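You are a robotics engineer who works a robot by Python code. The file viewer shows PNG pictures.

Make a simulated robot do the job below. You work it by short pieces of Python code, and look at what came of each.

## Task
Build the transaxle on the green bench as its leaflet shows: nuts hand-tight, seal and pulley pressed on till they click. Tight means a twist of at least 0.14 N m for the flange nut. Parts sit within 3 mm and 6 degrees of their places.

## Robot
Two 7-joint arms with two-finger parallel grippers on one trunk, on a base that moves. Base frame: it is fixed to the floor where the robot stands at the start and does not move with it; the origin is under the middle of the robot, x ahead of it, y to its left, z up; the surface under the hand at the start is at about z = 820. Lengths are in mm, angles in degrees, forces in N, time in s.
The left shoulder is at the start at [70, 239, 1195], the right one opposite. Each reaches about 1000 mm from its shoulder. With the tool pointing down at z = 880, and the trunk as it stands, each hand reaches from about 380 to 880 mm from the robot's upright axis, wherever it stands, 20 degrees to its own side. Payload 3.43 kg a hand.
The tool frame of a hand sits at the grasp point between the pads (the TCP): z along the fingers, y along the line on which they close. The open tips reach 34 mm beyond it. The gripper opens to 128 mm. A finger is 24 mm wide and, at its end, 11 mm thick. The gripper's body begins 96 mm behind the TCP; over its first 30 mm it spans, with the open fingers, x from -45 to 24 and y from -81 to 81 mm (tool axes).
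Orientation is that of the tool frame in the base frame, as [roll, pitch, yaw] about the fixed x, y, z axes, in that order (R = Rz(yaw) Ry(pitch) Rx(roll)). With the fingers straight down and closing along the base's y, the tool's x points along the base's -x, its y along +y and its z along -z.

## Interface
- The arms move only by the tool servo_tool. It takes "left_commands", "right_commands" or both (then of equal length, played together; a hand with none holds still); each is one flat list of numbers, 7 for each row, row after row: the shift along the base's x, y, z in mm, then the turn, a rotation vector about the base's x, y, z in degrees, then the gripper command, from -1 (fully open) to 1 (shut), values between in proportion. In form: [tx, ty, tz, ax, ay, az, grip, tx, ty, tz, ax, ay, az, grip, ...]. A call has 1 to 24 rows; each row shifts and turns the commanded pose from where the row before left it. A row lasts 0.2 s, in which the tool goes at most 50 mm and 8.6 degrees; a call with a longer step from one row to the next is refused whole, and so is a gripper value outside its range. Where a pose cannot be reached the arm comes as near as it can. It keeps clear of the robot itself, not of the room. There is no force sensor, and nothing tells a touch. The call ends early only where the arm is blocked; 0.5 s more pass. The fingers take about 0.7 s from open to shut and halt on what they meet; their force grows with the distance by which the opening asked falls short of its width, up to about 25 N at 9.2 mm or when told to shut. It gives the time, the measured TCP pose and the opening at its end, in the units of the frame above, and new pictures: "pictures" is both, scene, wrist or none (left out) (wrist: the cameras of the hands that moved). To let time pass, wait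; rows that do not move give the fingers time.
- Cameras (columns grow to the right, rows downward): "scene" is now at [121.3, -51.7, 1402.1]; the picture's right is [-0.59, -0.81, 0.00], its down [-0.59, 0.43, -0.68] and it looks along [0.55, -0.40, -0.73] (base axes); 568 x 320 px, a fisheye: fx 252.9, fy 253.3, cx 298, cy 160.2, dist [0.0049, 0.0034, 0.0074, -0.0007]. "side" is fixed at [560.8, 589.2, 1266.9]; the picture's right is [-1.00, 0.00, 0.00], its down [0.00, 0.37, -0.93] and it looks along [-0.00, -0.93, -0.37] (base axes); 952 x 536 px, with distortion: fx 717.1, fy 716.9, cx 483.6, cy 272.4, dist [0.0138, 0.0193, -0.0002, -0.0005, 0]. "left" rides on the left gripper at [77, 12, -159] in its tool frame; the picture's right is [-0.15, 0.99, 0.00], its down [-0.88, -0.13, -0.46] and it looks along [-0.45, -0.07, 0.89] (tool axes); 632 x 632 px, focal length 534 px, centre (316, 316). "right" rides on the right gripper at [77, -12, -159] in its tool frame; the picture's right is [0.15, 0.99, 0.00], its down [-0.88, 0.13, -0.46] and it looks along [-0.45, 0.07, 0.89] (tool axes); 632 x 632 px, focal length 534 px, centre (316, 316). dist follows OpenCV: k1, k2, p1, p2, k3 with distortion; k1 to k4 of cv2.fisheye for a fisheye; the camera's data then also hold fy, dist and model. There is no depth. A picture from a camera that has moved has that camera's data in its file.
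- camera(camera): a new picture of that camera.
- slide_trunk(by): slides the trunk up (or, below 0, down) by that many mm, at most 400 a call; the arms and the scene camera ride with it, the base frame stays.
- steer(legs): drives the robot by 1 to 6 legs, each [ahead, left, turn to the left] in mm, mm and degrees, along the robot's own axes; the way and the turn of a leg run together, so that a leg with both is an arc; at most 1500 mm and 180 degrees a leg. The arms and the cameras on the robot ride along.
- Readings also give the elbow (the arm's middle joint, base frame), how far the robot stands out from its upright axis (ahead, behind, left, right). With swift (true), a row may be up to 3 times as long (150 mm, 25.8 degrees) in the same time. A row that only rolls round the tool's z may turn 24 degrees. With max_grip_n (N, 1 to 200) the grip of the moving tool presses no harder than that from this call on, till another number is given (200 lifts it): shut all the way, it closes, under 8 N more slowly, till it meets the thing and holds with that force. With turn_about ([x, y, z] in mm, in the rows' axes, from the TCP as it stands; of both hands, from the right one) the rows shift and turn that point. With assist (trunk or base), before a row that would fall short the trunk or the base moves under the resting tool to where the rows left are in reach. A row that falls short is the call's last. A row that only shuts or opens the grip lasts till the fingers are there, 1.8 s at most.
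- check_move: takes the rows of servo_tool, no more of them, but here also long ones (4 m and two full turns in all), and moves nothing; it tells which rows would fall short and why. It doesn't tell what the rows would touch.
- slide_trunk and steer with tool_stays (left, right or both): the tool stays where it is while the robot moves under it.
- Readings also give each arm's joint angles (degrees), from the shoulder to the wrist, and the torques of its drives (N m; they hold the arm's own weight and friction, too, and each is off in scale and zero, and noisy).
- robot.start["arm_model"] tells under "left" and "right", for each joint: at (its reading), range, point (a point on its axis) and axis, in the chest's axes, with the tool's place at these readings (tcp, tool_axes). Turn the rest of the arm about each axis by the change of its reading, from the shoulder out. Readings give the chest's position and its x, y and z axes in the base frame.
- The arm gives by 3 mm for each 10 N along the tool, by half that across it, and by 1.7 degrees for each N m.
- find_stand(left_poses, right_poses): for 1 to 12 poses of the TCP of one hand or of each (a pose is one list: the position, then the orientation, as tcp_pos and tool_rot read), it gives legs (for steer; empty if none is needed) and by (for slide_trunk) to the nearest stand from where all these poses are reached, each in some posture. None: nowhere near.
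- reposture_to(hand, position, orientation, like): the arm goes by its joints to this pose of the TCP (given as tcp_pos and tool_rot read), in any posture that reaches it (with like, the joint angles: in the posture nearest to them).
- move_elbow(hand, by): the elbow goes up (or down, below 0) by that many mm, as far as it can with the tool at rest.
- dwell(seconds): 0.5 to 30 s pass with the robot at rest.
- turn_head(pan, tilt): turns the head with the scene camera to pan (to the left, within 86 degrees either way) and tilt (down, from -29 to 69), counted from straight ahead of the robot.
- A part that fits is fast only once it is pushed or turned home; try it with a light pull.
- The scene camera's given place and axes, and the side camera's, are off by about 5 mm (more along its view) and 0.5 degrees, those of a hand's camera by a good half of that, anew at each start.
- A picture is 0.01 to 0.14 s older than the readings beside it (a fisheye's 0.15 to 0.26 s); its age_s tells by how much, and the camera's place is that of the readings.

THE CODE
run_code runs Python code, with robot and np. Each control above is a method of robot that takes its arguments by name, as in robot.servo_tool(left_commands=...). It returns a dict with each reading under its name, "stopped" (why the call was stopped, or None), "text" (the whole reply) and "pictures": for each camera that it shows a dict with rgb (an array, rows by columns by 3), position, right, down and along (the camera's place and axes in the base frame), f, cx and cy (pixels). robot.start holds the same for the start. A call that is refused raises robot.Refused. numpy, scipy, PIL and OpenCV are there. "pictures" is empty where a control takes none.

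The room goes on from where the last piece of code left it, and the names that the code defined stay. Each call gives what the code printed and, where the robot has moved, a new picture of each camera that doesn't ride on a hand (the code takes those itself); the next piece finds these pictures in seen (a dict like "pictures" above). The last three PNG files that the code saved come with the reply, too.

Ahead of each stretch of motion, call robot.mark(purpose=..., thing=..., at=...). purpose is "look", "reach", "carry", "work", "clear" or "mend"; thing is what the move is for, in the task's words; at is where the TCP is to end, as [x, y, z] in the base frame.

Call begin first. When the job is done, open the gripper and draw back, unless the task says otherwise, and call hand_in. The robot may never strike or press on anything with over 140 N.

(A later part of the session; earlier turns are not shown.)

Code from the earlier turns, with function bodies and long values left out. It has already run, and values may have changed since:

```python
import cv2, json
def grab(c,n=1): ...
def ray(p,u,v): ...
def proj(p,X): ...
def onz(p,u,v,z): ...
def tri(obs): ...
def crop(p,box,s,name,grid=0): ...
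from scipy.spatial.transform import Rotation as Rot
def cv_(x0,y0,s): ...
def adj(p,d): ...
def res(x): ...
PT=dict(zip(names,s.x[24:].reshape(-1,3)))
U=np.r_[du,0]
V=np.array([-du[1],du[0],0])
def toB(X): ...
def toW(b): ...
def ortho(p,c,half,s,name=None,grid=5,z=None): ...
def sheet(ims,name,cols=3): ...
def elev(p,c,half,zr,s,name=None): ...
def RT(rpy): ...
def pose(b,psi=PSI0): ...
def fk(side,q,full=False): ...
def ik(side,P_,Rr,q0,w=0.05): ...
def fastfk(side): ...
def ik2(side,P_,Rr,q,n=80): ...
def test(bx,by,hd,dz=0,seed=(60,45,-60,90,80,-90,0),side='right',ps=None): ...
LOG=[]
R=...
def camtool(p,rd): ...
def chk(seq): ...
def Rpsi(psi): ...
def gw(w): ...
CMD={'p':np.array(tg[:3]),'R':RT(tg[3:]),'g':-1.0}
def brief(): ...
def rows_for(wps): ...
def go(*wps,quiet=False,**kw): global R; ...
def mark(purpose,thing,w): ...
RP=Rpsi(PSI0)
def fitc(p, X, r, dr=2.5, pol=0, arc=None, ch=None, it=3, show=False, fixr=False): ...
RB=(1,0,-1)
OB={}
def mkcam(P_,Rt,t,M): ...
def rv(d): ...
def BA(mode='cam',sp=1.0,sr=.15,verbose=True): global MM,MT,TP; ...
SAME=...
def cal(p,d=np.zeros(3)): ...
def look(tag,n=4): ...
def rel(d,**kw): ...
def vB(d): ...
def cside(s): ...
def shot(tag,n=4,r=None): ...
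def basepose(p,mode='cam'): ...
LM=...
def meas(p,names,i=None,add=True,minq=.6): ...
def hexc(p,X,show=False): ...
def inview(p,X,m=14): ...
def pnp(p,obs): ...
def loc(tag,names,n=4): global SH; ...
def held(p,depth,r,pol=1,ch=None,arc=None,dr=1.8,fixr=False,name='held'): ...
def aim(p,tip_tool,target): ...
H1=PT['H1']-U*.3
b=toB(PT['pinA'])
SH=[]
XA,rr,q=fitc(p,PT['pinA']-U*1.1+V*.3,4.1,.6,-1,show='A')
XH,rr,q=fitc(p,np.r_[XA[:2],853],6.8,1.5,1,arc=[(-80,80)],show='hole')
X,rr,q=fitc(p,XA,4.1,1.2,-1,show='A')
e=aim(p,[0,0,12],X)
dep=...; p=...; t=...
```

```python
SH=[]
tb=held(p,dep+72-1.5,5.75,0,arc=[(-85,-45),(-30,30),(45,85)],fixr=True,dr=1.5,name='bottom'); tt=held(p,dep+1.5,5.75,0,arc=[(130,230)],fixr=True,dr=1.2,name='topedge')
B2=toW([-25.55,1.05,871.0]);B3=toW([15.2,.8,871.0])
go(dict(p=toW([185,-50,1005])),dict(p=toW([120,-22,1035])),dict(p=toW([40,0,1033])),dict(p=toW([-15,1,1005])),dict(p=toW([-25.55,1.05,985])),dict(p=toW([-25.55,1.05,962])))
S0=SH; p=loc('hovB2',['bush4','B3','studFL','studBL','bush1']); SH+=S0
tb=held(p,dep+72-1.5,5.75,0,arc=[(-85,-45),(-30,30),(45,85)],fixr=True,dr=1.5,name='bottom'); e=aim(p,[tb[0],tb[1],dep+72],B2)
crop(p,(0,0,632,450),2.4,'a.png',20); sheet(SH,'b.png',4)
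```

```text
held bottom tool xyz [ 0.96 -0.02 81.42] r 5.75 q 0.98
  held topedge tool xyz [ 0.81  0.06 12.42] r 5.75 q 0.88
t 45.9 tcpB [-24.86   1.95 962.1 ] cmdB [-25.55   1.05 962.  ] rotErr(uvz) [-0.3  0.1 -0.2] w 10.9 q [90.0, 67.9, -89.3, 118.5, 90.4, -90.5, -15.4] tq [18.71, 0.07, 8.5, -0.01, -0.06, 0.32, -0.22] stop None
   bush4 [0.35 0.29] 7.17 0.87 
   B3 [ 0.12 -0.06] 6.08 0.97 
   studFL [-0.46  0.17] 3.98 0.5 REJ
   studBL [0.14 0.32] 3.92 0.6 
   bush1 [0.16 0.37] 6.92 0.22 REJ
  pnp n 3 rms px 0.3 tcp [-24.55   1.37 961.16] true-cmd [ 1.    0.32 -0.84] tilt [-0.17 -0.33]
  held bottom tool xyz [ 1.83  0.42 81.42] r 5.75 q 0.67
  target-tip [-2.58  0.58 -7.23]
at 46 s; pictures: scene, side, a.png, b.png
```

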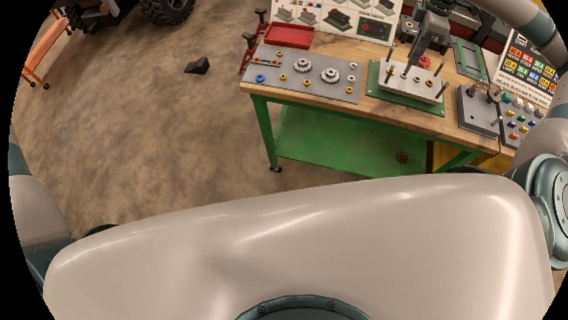

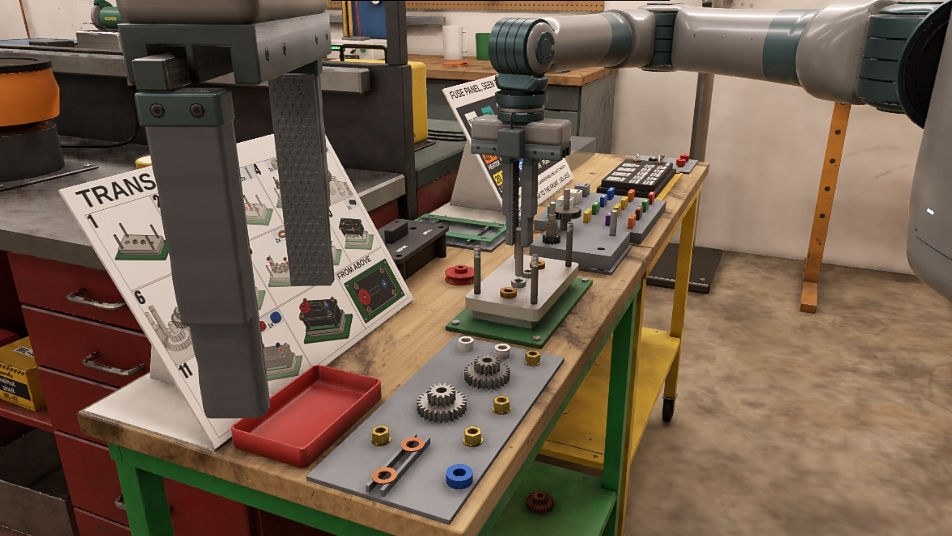

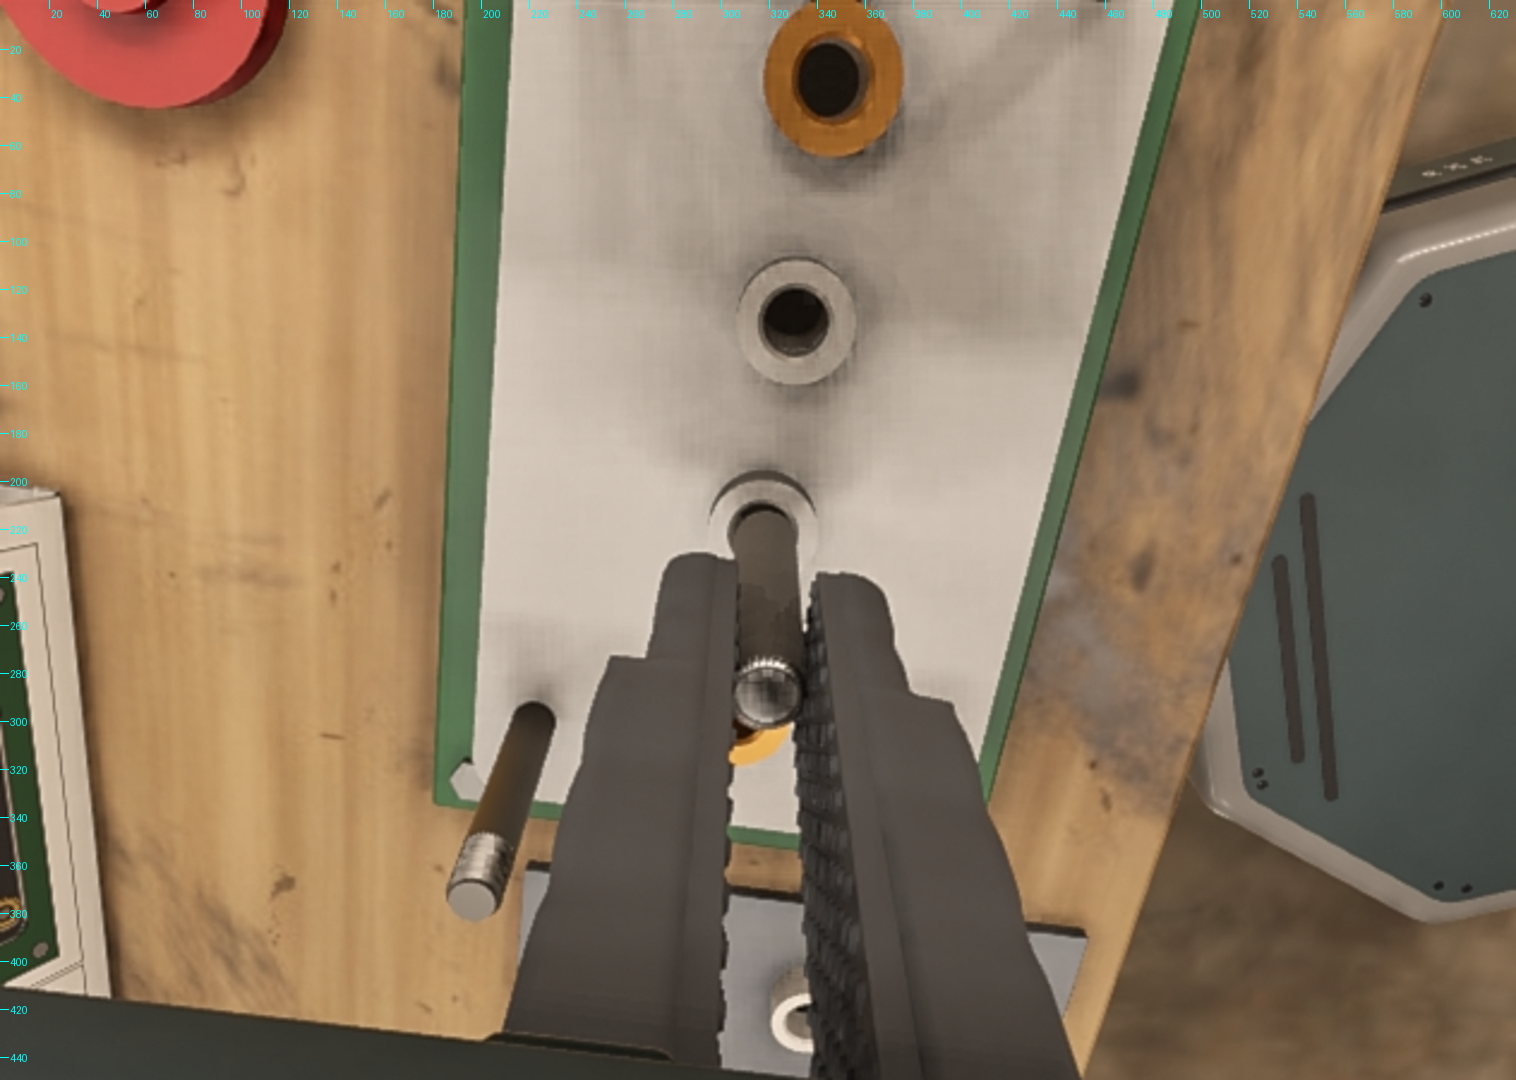

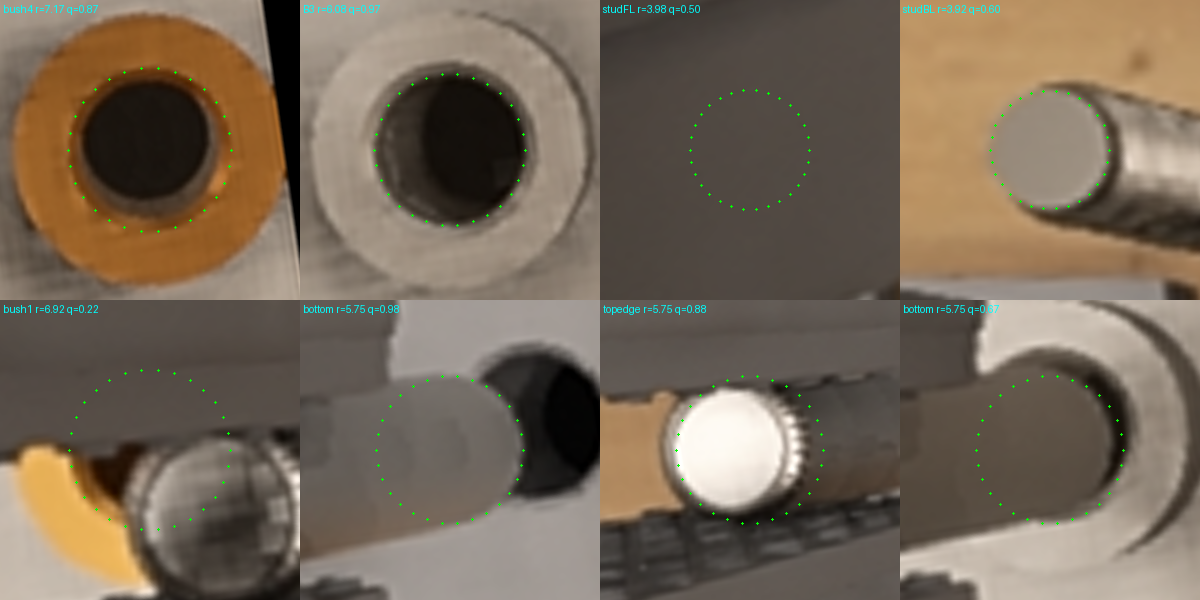

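```python
def plan(p,tip,target,axis=None,gain=1.0,yaw=0.):
    # waypoint that brings the held point tip (tool axes) to target, with its axis upright
    tip=np.array(tip,float); dR=np.eye(3)
    if axis is not None:
        a=p['Rt']@(np.array(axis,float)/np.linalg.norm(axis)); dR=Rot.from_rotvec(np.cross(a,[0,0,-1.])).as_matrix()
    dR=rv([0,0,yaw])@dR
    d=np.array(target)-dR@p['Rt']@tip-p['tcp']
    return dict(p=CMD['p']+d*np.array([gain,gain,1]),R=dR@CMD['R'])
tip=[.96,0,dep+72]; ax=[1.16,0,70]
mark('work','first pin',toW([-25.5,1.1,925]))
go(plan(p,tip,B2+[0,0,2.0],ax,gain=.85))
p=loc('hovB2b',['bush4','B3','studBL']); e=aim(p,tip,B2)
crop(p,(240,160,400,320),5,'a.png',20)
```

```text
t 46.8 tcpB [-25.68   0.83 956.7 ] cmdB [-26.05   0.78 956.77] rotErr(uvz) [-0.03  0.02 -0.31] w 10.9 q [89.2, 68.3, -89.3, 119.1, 89.5, -89.1, -15.3] tq [18.73, -1.05, 8.57, -0.85, -0.11, 0.31, 0.04] stop None
   bush4 [ 0.07 -0.05] 7.18 0.87 
   B3 [-0.19  0.24] 6.56 0.76 
   studBL [-0.44  0.11] 3.92 0.59 REJ
  pnp n 2 rms px 0.28 tcp [-25.48   0.73 955.51] true-cmd [ 0.57 -0.05 -1.26] tilt [-0.89  0.3 ]
  target-tip [ 0.25 -0.1  -1.58]
at 47 s; pictures: scene, side, a.png
```

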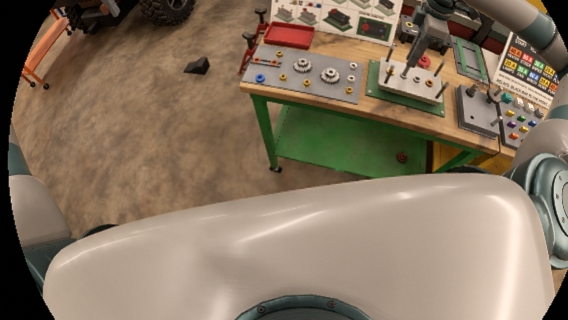

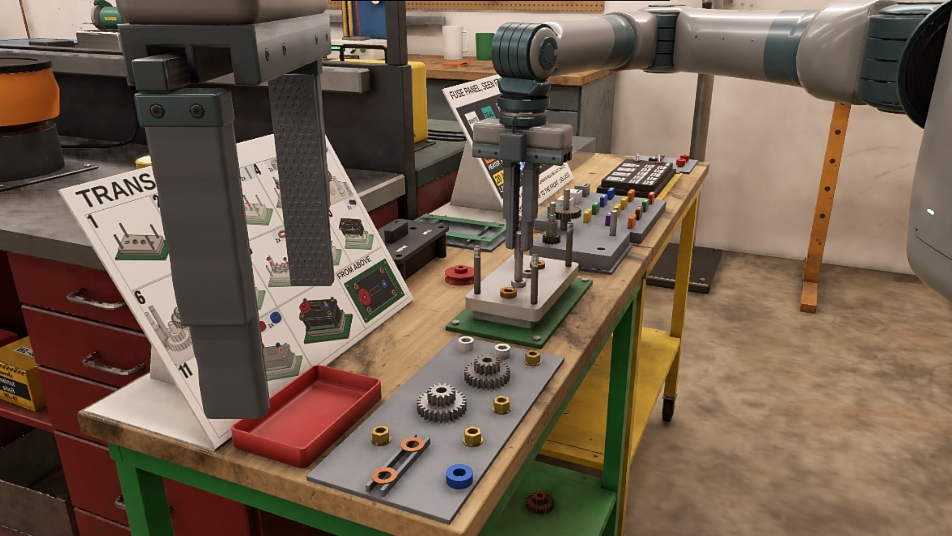

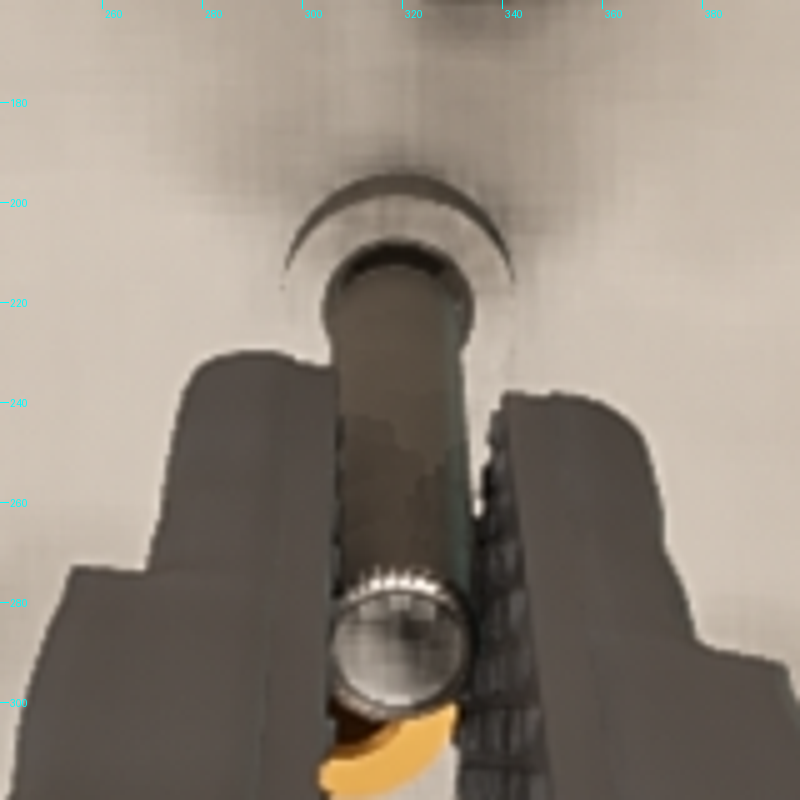

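```python
import io,contextlib
def qloc(tag,names):
    with contextlib.redirect_stdout(io.StringIO()): return loc(tag,names)
def slip(p,p0,box):
    x0,y0,x1,y1=box; a=p0['rgb'][y0:y1,x0:x1].astype(np.float32).mean(2); b=p['rgb'][y0-12:y1+12,x0-6:x1+6].astype(np.float32).mean(2)
    m=cv2.matchTemplate(b,a,cv2.TM_CCOEFF_NORMED); j=np.unravel_index(m.argmax(),m.shape); return j[1]-6,j[0]-12,round(float(m.max()),2)
def feed(steps,names,tip,target,box,lag=2.6):
    global p
    p0=p
    for s_ in steps:
        go(rel([0,0,-s_],step=8),quiet=True); p=qloc('feed',names)
        e=vB(np.array(target)-(p['tcp']+p['Rt']@np.array(tip))); l=vB(p['tcp']-p['cmd']); sl=slip(p,p0,box)
        print('depth in',round(e[2],1),'lat',e[:2],'lag',l,'slip',sl,'tq',R['right_joint torques'],'w',R['right_gripper_width'])
        if l[2]>lag or abs(sl[1])>1: return False
    return True
PINBOX=(306,272,334,298)
feed([9,16,5,4,4],['bush4','B3','studBL'],tip,B2,PINBOX)
crop(p,(200,120,440,360),4,'a.png',20)
```

```text
depth in 7.9 lat [-0.32  0.05] lag [ 1.02 -0.32 -1.79] slip (np.int64(0), np.int64(0), 0.99) tq [18.45, -0.28, 8.33, 1.01, 0.12, 0.55, -0.09] w 10.9
depth in 23.9 lat [-0.18  0.28] lag [ 0.95 -0.28 -1.71] slip (np.int64(0), np.int64(0), 0.98) tq [18.48, -0.05, 8.84, 0.58, -0.04, 0.44, -0.11] w 10.9
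depth in 25.6 lat [-0.32 -0.05] lag [ 0.98 -0.23  1.56] slip (np.int64(0), np.int64(0), 0.97) tq [16.68, -1.24, 7.02, 0.62, -0.01, 0.6, -0.21] w 10.9
depth in 25.2 lat [-0.17  0.16] lag [ 0.58 -0.57  5.95] slip (np.int64(0), np.int64(0), 0.96) tq [12.29, -1.07, 3.49, 0.56, 0.07, 1.25, -0.25] w 10.9
at 50 s; pictures: scene, side, a.png
```

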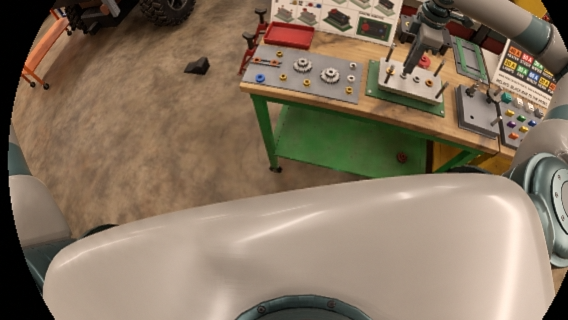

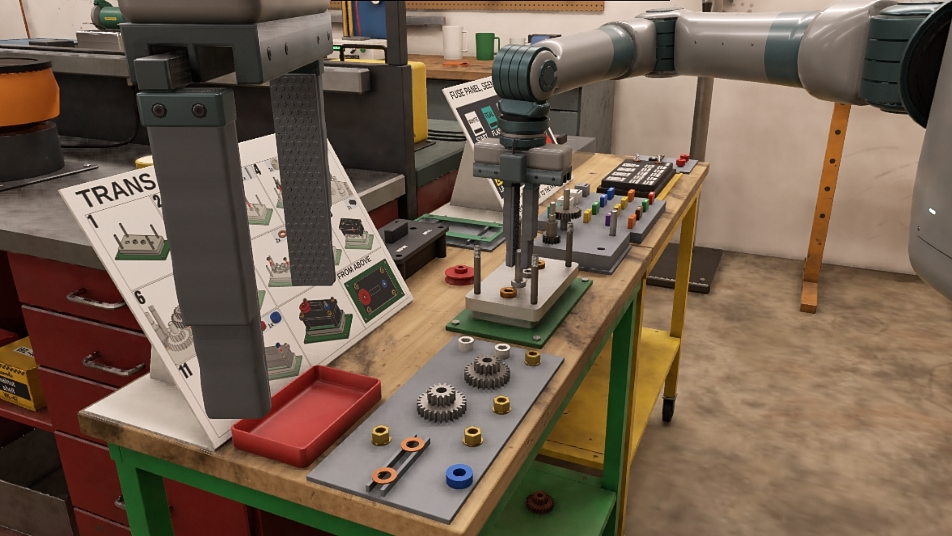

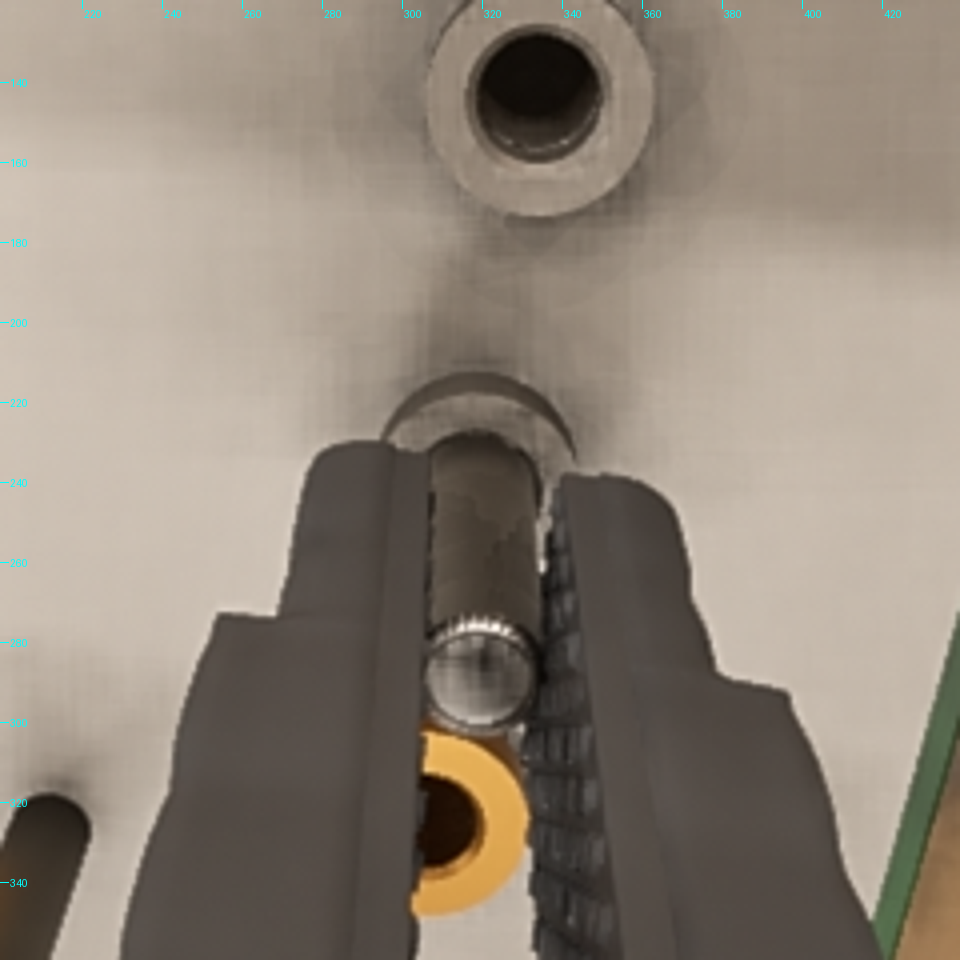

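```python
mark('clear','first pin',toW([-25,1,990]))
go(rel([0,0,5.5]),dict(g=gw(26)),dict(p=toW([-25.5,1,975]),R=RP),dict(p=toW([-10,0,992])),quiet=True)
b=toB(PT['pinB']); mark('reach','second pin',toW([b[0],b[1],910]))
go(dict(p=toW([110,-20,995])),dict(p=toW([b[0]-20,b[1]+3,970])),dict(p=toW([b[0]-1,b[1],945])))
p=look('prePinB'); SH=[]
XA,rr,q=fitc(p,PT['pinB']-U*1.3,4.2,1.6,-1,show='B'); print(toB(XA),rr,q)
XH,rr,q=fitc(p,np.r_[XA[:2],852.3],7.1,1.5,1,arc=[(-80,80)],show='hole',fixr=True); print(toB(XH),rr,q)
e=aim(p,[0,0,11],XA)
s1=cside(grab('side',4)); elev(s1,B2,45,(850,950),6,'c.png')
crop(p,(0,0,632,450),2,'a.png',20); sheet(SH,'b.png',4)
```

```text
t 53.3 tcpB [292.06 -59.02 945.  ] cmdB [291.4  -59.84 945.  ] rotErr(uvz) [-0.3  0.1 -0.2] w 25.8 q [90.7, 106.4, -92.3, 113.6, 89.2, -88.6, -58.9] tq [5.12, -0.83, 8.97, 0.73, -0.16, 0.31, -0.1] stop None
[290.19 -60.58 898.15] 5.00156063433767 (0.12102096701856802, 0.8333333333333334)
[290.25 -60.66 852.3 ] 7.1 (0.04919236112027914, 1.0)
  target-tip [ -2.4   -1.78 -36.2 ]
at 53 s; pictures: scene, side, c.png, a.png, b.png
```

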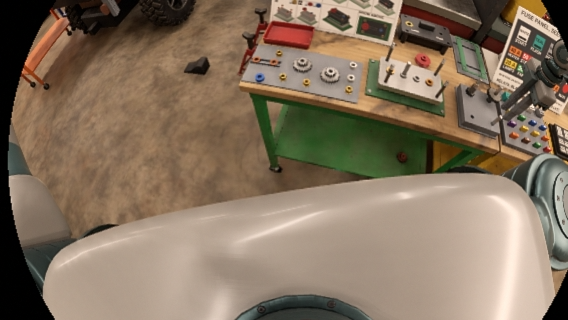

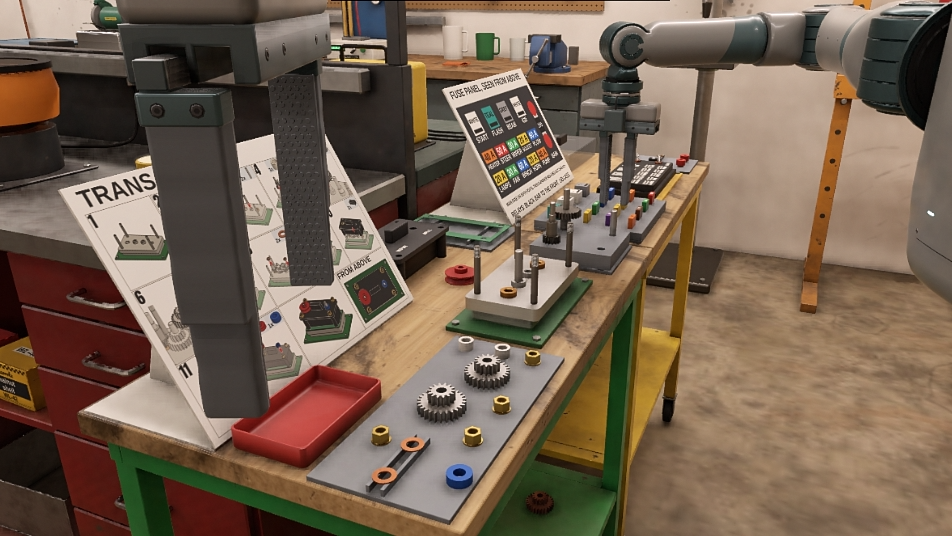

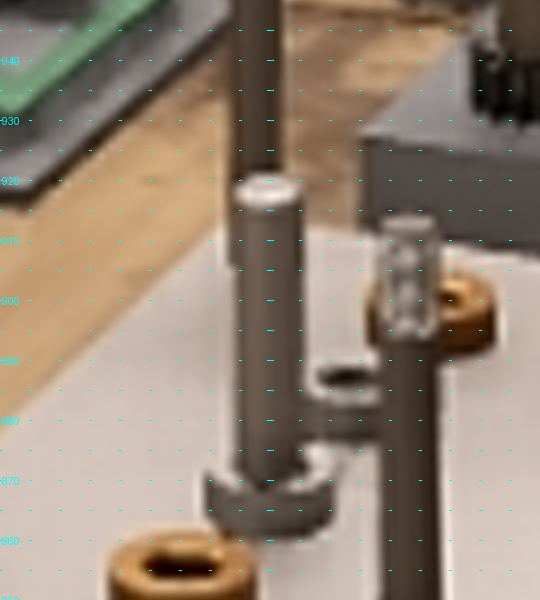

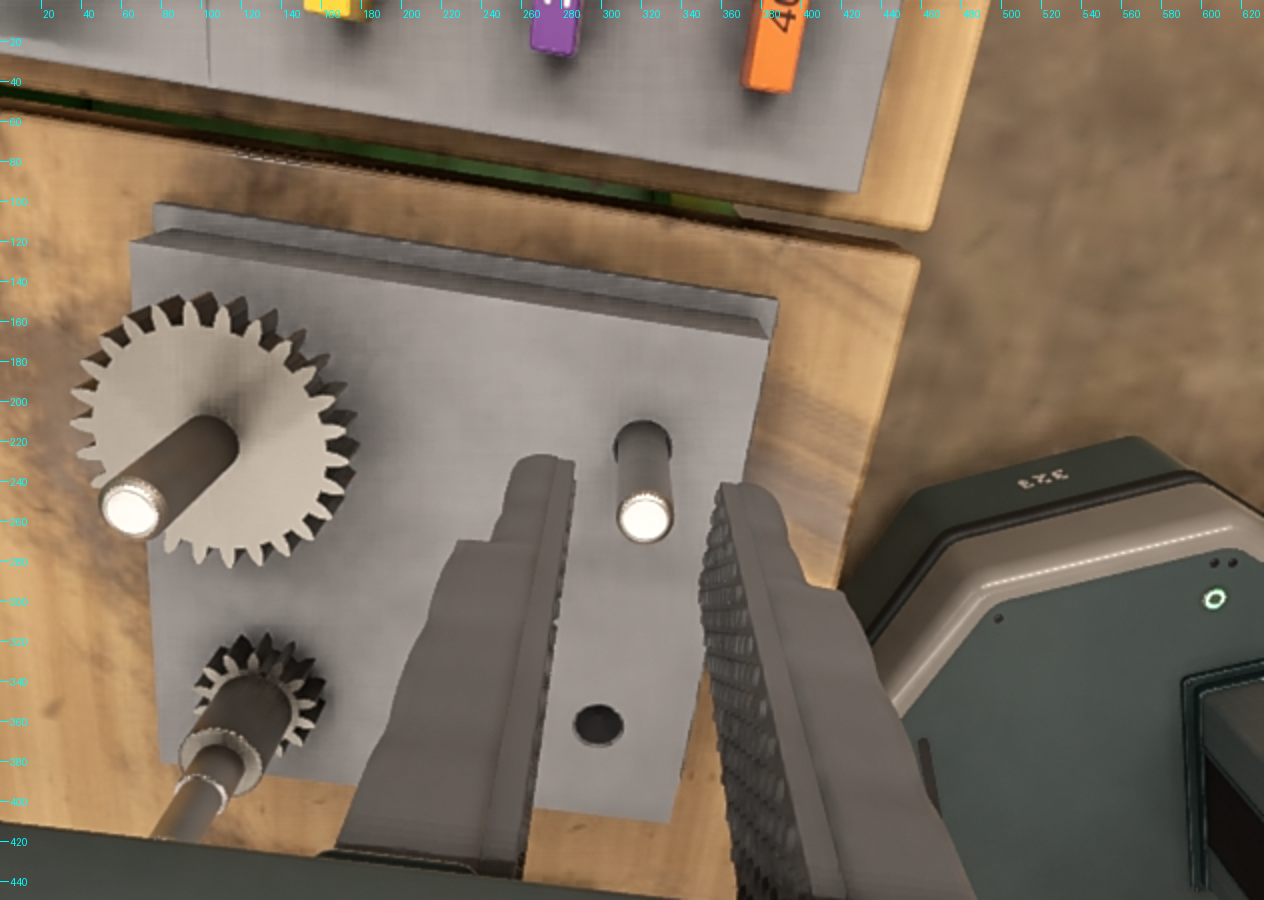

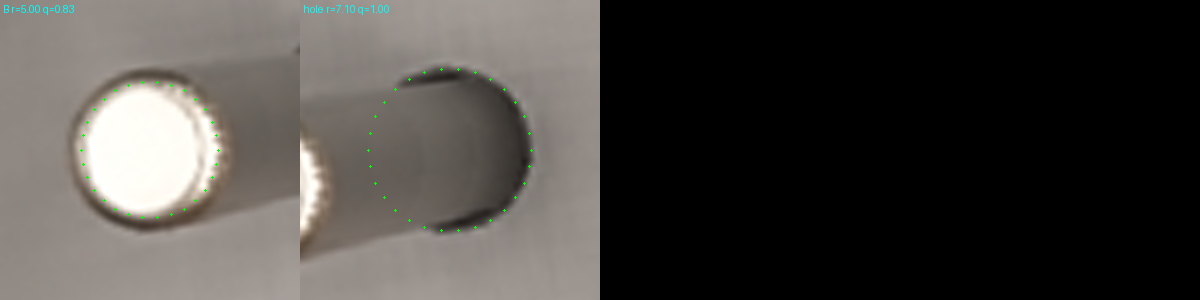

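```python
PT['pin2']=np.r_[B2[:2],918.3]
go(rel([-2.2,-1.5,-36.3],n=2))
p=look('atPinB'); X,rr,q=fitc(p,XA,5,1.2,-1,show='A'); print(rr,q); e=aim(p,[0,0,11],X)
if np.abs(e[:2]).max()<2 and q[1]>.5:
    go(dict(g=1.0)); p=look('gripPinB'); dep=p['tcp'][2]-898.15; print('dep',dep)
    mark('carry','second pin',toW([15.2,.8,930]))
    go(rel([0,0,12]),rel([0,0,50],n=2))
    p=look('liftPinB'); SH=[]; t=held(p,dep,4.3,-1,dr=1)
    tb=held(p,dep+72.7-1.5,5.75,0,arc=[(-85,-45),(-30,30),(45,85)],fixr=True,dr=1.5,name='bottom')
    go(dict(p=toW([260,-50,1005])),dict(p=toW([140,-15,1035])),dict(p=toW([60,0,1030])),dict(p=toW([20,1,1005])),dict(p=toW([14.5,.8,985])),dict(p=toW([14.2,.8,962])))
    S0=SH; p=loc('hovB3',['bush4','studFR','studBR','bush1','boltFR','boltBR']); SH+=S0
    tip=[tb[0],tb[1],dep+72.7]; e=aim(p,tip,B3)
crop(p,(0,0,632,450),2,'a.png',20); sheet(SH,'b.png',4)
```

```text
t 54.2 tcpB [289.68 -59.08 909.6 ] cmdB [289.2  -61.34 908.7 ] rotErr(uvz) [-0.3 -0.1 -0.2] w 25.8 q [90.9, 105.8, -98.5, 113.6, 86.7, -83.2, -58.2] tq [4.65, -0.38, 8.47, 1.45, -0.11, 0.25, -0.1] stop None
4.885188811455022 (0.08699833366795984, 0.9111111111111111)
  target-tip [ 0.64 -1.39 -0.14]
t 54.8 tcpB [289.57 -59.57 909.5 ] cmdB [289.2  -61.34 908.7 ] rotErr(uvz) [-0.3 -0.1 -0.3] w 11.1 q [90.8, 105.8, -98.5, 113.5, 86.7, -83.2, -58.2] tq [4.33, -2.11, 9.48, 0.22, 0.0, 0.37, -0.15] stop None
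dep 11.006478080590114
t 55.9 tcpB [291.06 -59.24 958.8 ] cmdB [289.2  -61.34 958.7 ] rotErr(uvz) [-0.2  0.  -0.3] w 11.1 q [91.8, 106.3, -91.0, 114.0, 89.8, -90.9, -58.4] tq [5.26, -1.57, 9.65, -0.24, -0.05, 0.17, -0.18] stop None
  held held tool xyz [-0.13 -0.01 11.01] r 4.28 q 0.89
  held bottom tool xyz [ 0.81  0.05 82.21] r 5.75 q 0.96
t 58.5 tcpB [ 14.67   0.95 959.9 ] cmdB [ 14.2   0.8 962. ] rotErr(uvz) [-0.2  0.  -0.3] w 11.1 q [88.0, 72.9, -87.1, 119.1, 90.0, -91.2, -19.9] tq [16.63, 0.88, 9.07, 0.23, -0.1, 0.2, -0.21] stop None
   bush4 [0.42 0.56] 7.17 0.87 
   studFR [0.36 0.39] 3.91 0.94 
   studBR [0.33 0.35] 3.95 1.0 
   bush1 [-0.32  3.71] 9.71 0 REJ
  pnp n 3 rms px 0.17 tcp [ 14.14   0.45 960.22] true-cmd [-0.06 -0.35 -1.78] tilt [-0.08 -0.25]
  target-tip [ 0.36  0.77 -5.52]
at 58 s; pictures: scene, side, a.png, b.png
```

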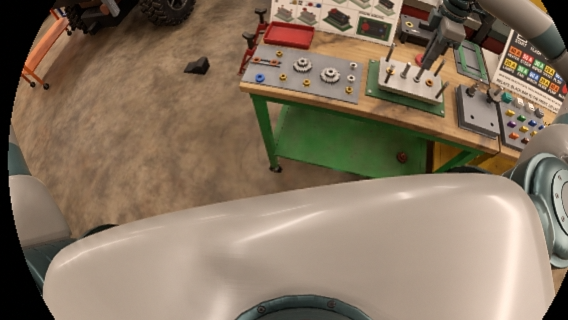

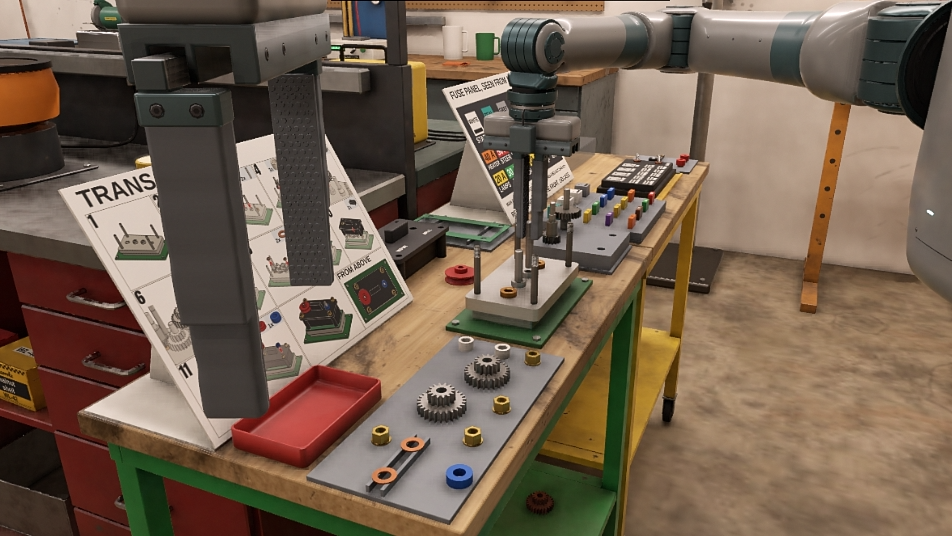

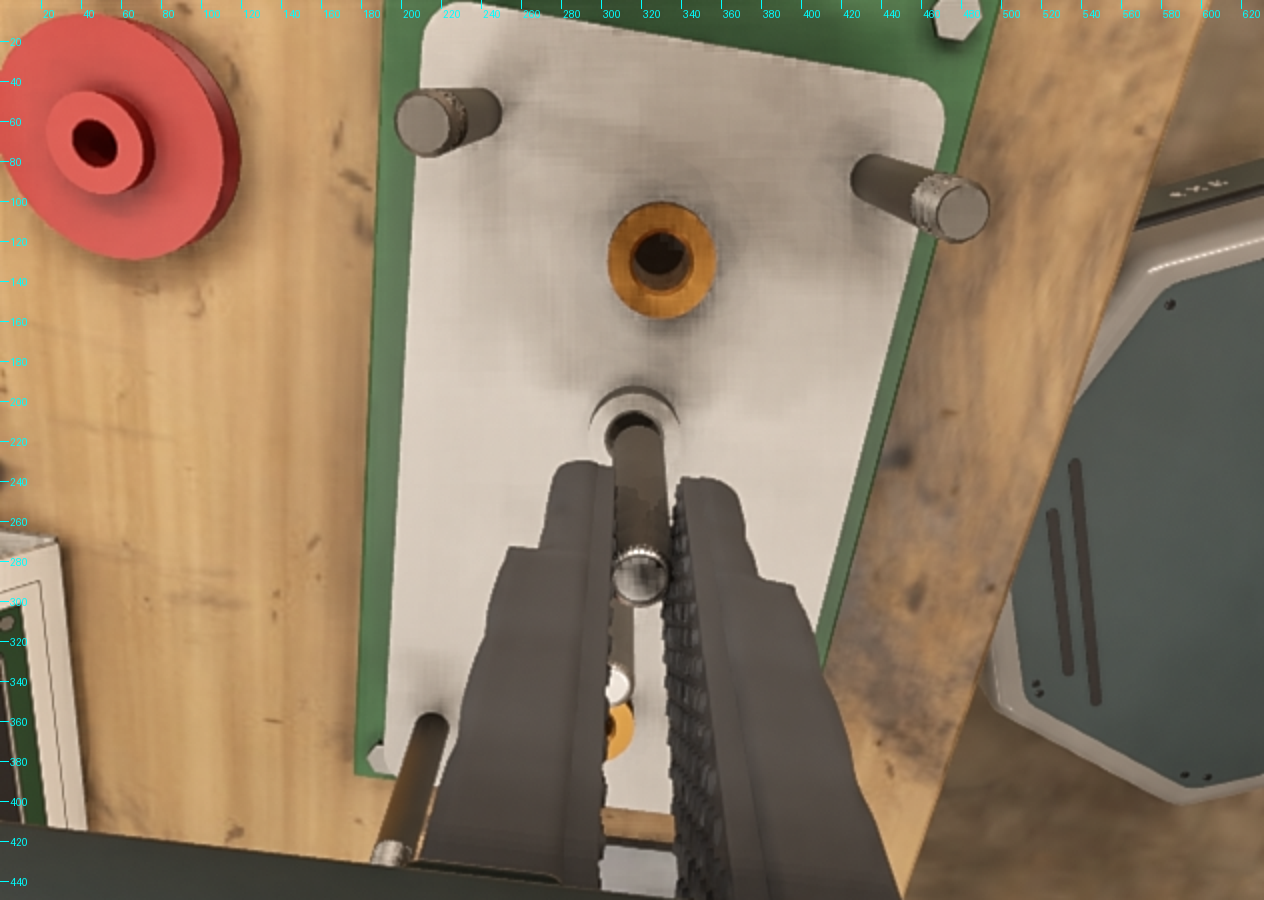

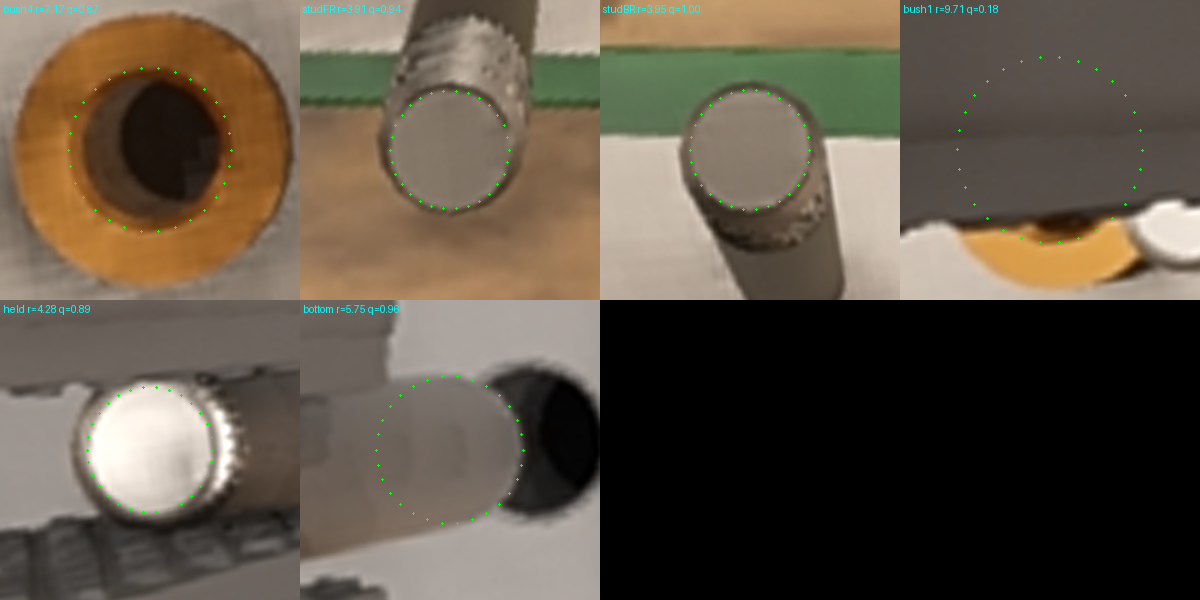

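```python
mark('work','second pin',toW([14.7,1.2,929]))
tip=[.65,0,dep+72.7]
go(rel([.5,.7,-3]),rel([.5,.7,-11]),quiet=True)
p0=p; p=qloc('inB3',['bush4','studFR','studBR','pulley']); e=aim(p,tip,B3); print(slip(p,p0,PINBOX),vB(p['tcp']-p['cmd']))
if e[2]>3.5:
    feed([25.6-e[2]+2.2],['bush4','studFR','studBR','pulley'],tip,B3,PINBOX)
crop(p,(200,120,440,360),3,'a.png',20)
```

```text
target-tip [-0.11 -0.47  4.09]
(np.int64(0), np.int64(0), 0.99) [ 0.08  0.23 -0.39]
depth in 26.1 lat [-0.13 -0.17] lag [0.15 0.35 1.27] slip (np.int64(0), np.int64(0), 0.98) tq [16.2, 1.87, 7.44, -1.28, -1.08, 0.48, -0.12] w 11.1
at 60 s; pictures: scene, side, a.png
```

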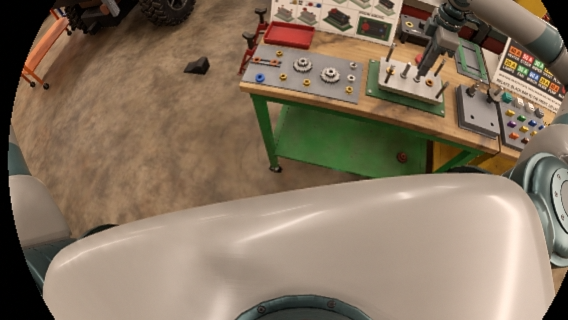

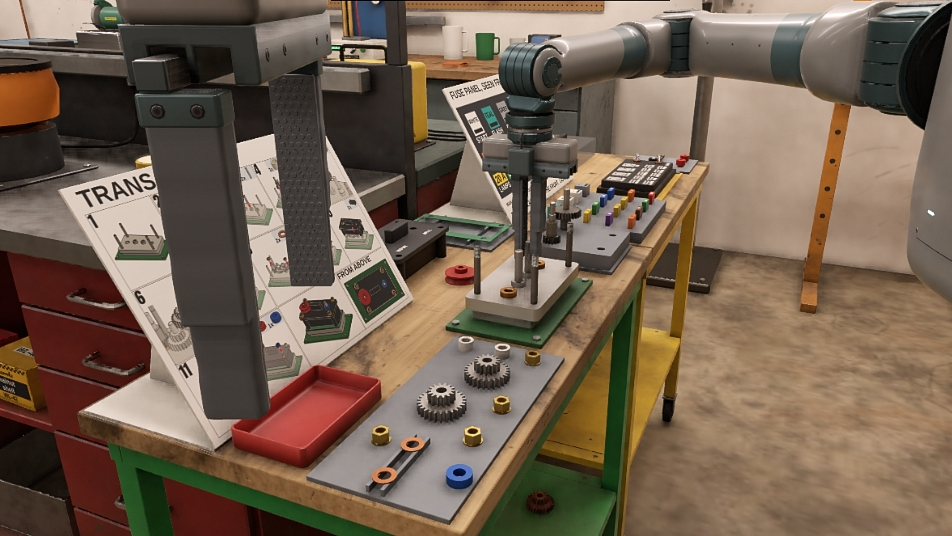

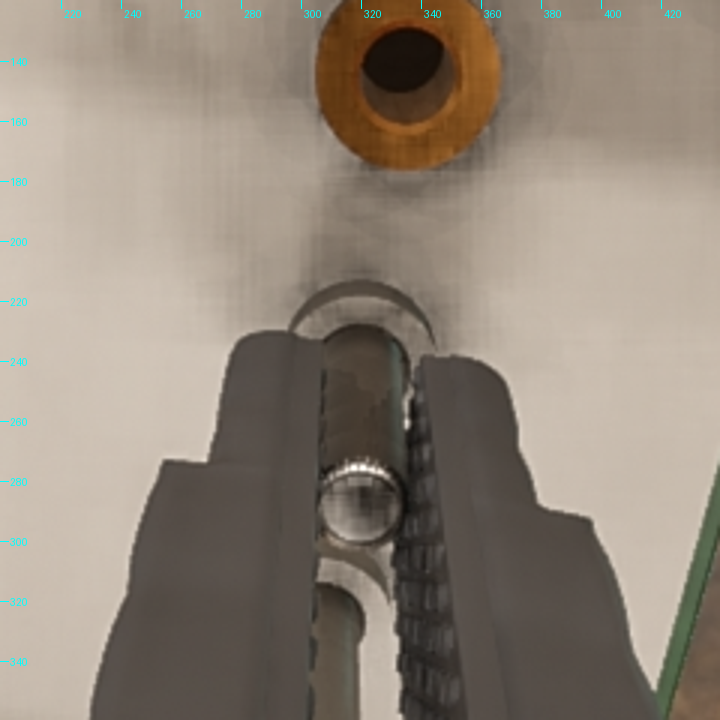

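```python
mark('clear','second pin',toW([14,1,985]))
go(rel([0,-.3,1]),dict(g=gw(31)),dict(p=toW([14.7,1,970])),dict(p=toW([5,1,990])),quiet=True)
p=loc('abovePins',['bush4','studFR','studBR','pulley','boltFR','studBL','bush1'])
def pintop(p,X,name='pin',r=5.9):
    # far silhouette of the rounded end, and the flat top
    X=np.array(X,float); Xs,rr,q=fitc(p,X-[0,0,1.3],r-.15,1.3,0,arc=[(100,260)],fixr=True,show=name+' sil'); Xt,r2,q2=fitc(p,X,4.3,1.0,0,show=name+' top')
    print(' ',name,'sil',toB(Xs),round(q[1],2),'top',toB(Xt),round(r2,2),round(q2[1],2)); return Xs,Xt
SH=[]
pintop(p,np.r_[B3[:2],918],'pin3'); pintop(p,np.r_[B2[:2],918],'pin2'); sheet(SH,'b.png',4); crop(p,(150,0,500,400),2.5,'c.png',20)
b=toB(PT['spB']); mark('reach','first spacer',toW([b[0],b[1],862.5]))
go(dict(p=toW([-110,10,995])),dict(p=toW([b[0]+8,b[1],950])),dict(p=toW([b[0],b[1],895])))
p=loc('preSpB',['spB','spF','nut1','gearR','boltFL','boltBL'])
X,rr,q=fitc(p,PT['spB'],10.08,2,-1); e=aim(p,[0,0,23],X)
crop(p,(0,0,632,450),2,'a.png',20)
```

```text
bush4 [ 0.41 -0.74] 7.16 0.99 
   studFR [ 0.45 -0.94] 3.88 0.98 
   studBR [ 0.35 -0.77] 3.97 1.0 
   pulley [ 0.33 -0.93] 5.14 1.0 
   studBL [ 1.04 -0.11] 4.47 0.51 REJ
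   bush1 [-0.08 -0.46] 7.06 1.0 
  pnp n 5 rms px 0.31 tcp [  5.62   0.12 988.34] true-cmd [ 0.62 -0.88 -1.66] tilt [-0.24 -0.09]
  pin3 sil [ 16.39   0.58 916.7 ] 0.76 top [ 15.02   0.8  918.  ] 4.33 0.77
  pin2 sil [-25.41   1.91 916.7 ] 0.83 top [-25.33   1.42 918.  ] 4.94 0.79
t 63.7 tcpB [-173.47   21.04  891.6 ] cmdB [-170.8    18.99  895.  ] rotErr(uvz) [-0.1  0.1 -0.1] w 30.8 q [84.4, 47.3, -91.9, 107.5, 84.5, -85.2, -5.7] tq [23.96, 1.28, 8.9, 0.9, -0.13, 0.29, -0.26] stop None
   spB [0.38 0.93] 10.03 0.98 
   spF [0.42 0.98] 10.06 1.0 
   nut1 [0.45 1.04] 5.36 0.73 
   gearR [0.8  0.35] 5.0 0 REJ
   boltFL [0.04 1.14] 85.95 1.0 
   boltBL [-0.18  0.75] 87.0 1.0 
  pnp n 5 rms px 0.29 tcp [-172.54   20.47  892.51] true-cmd [-1.74  1.48 -2.49] tilt [-0.2  -0.09]
  target-tip [  1.93  -1.35 -30.2 ]
at 64 s; pictures: scene, side, b.png, c.png, a.png
```

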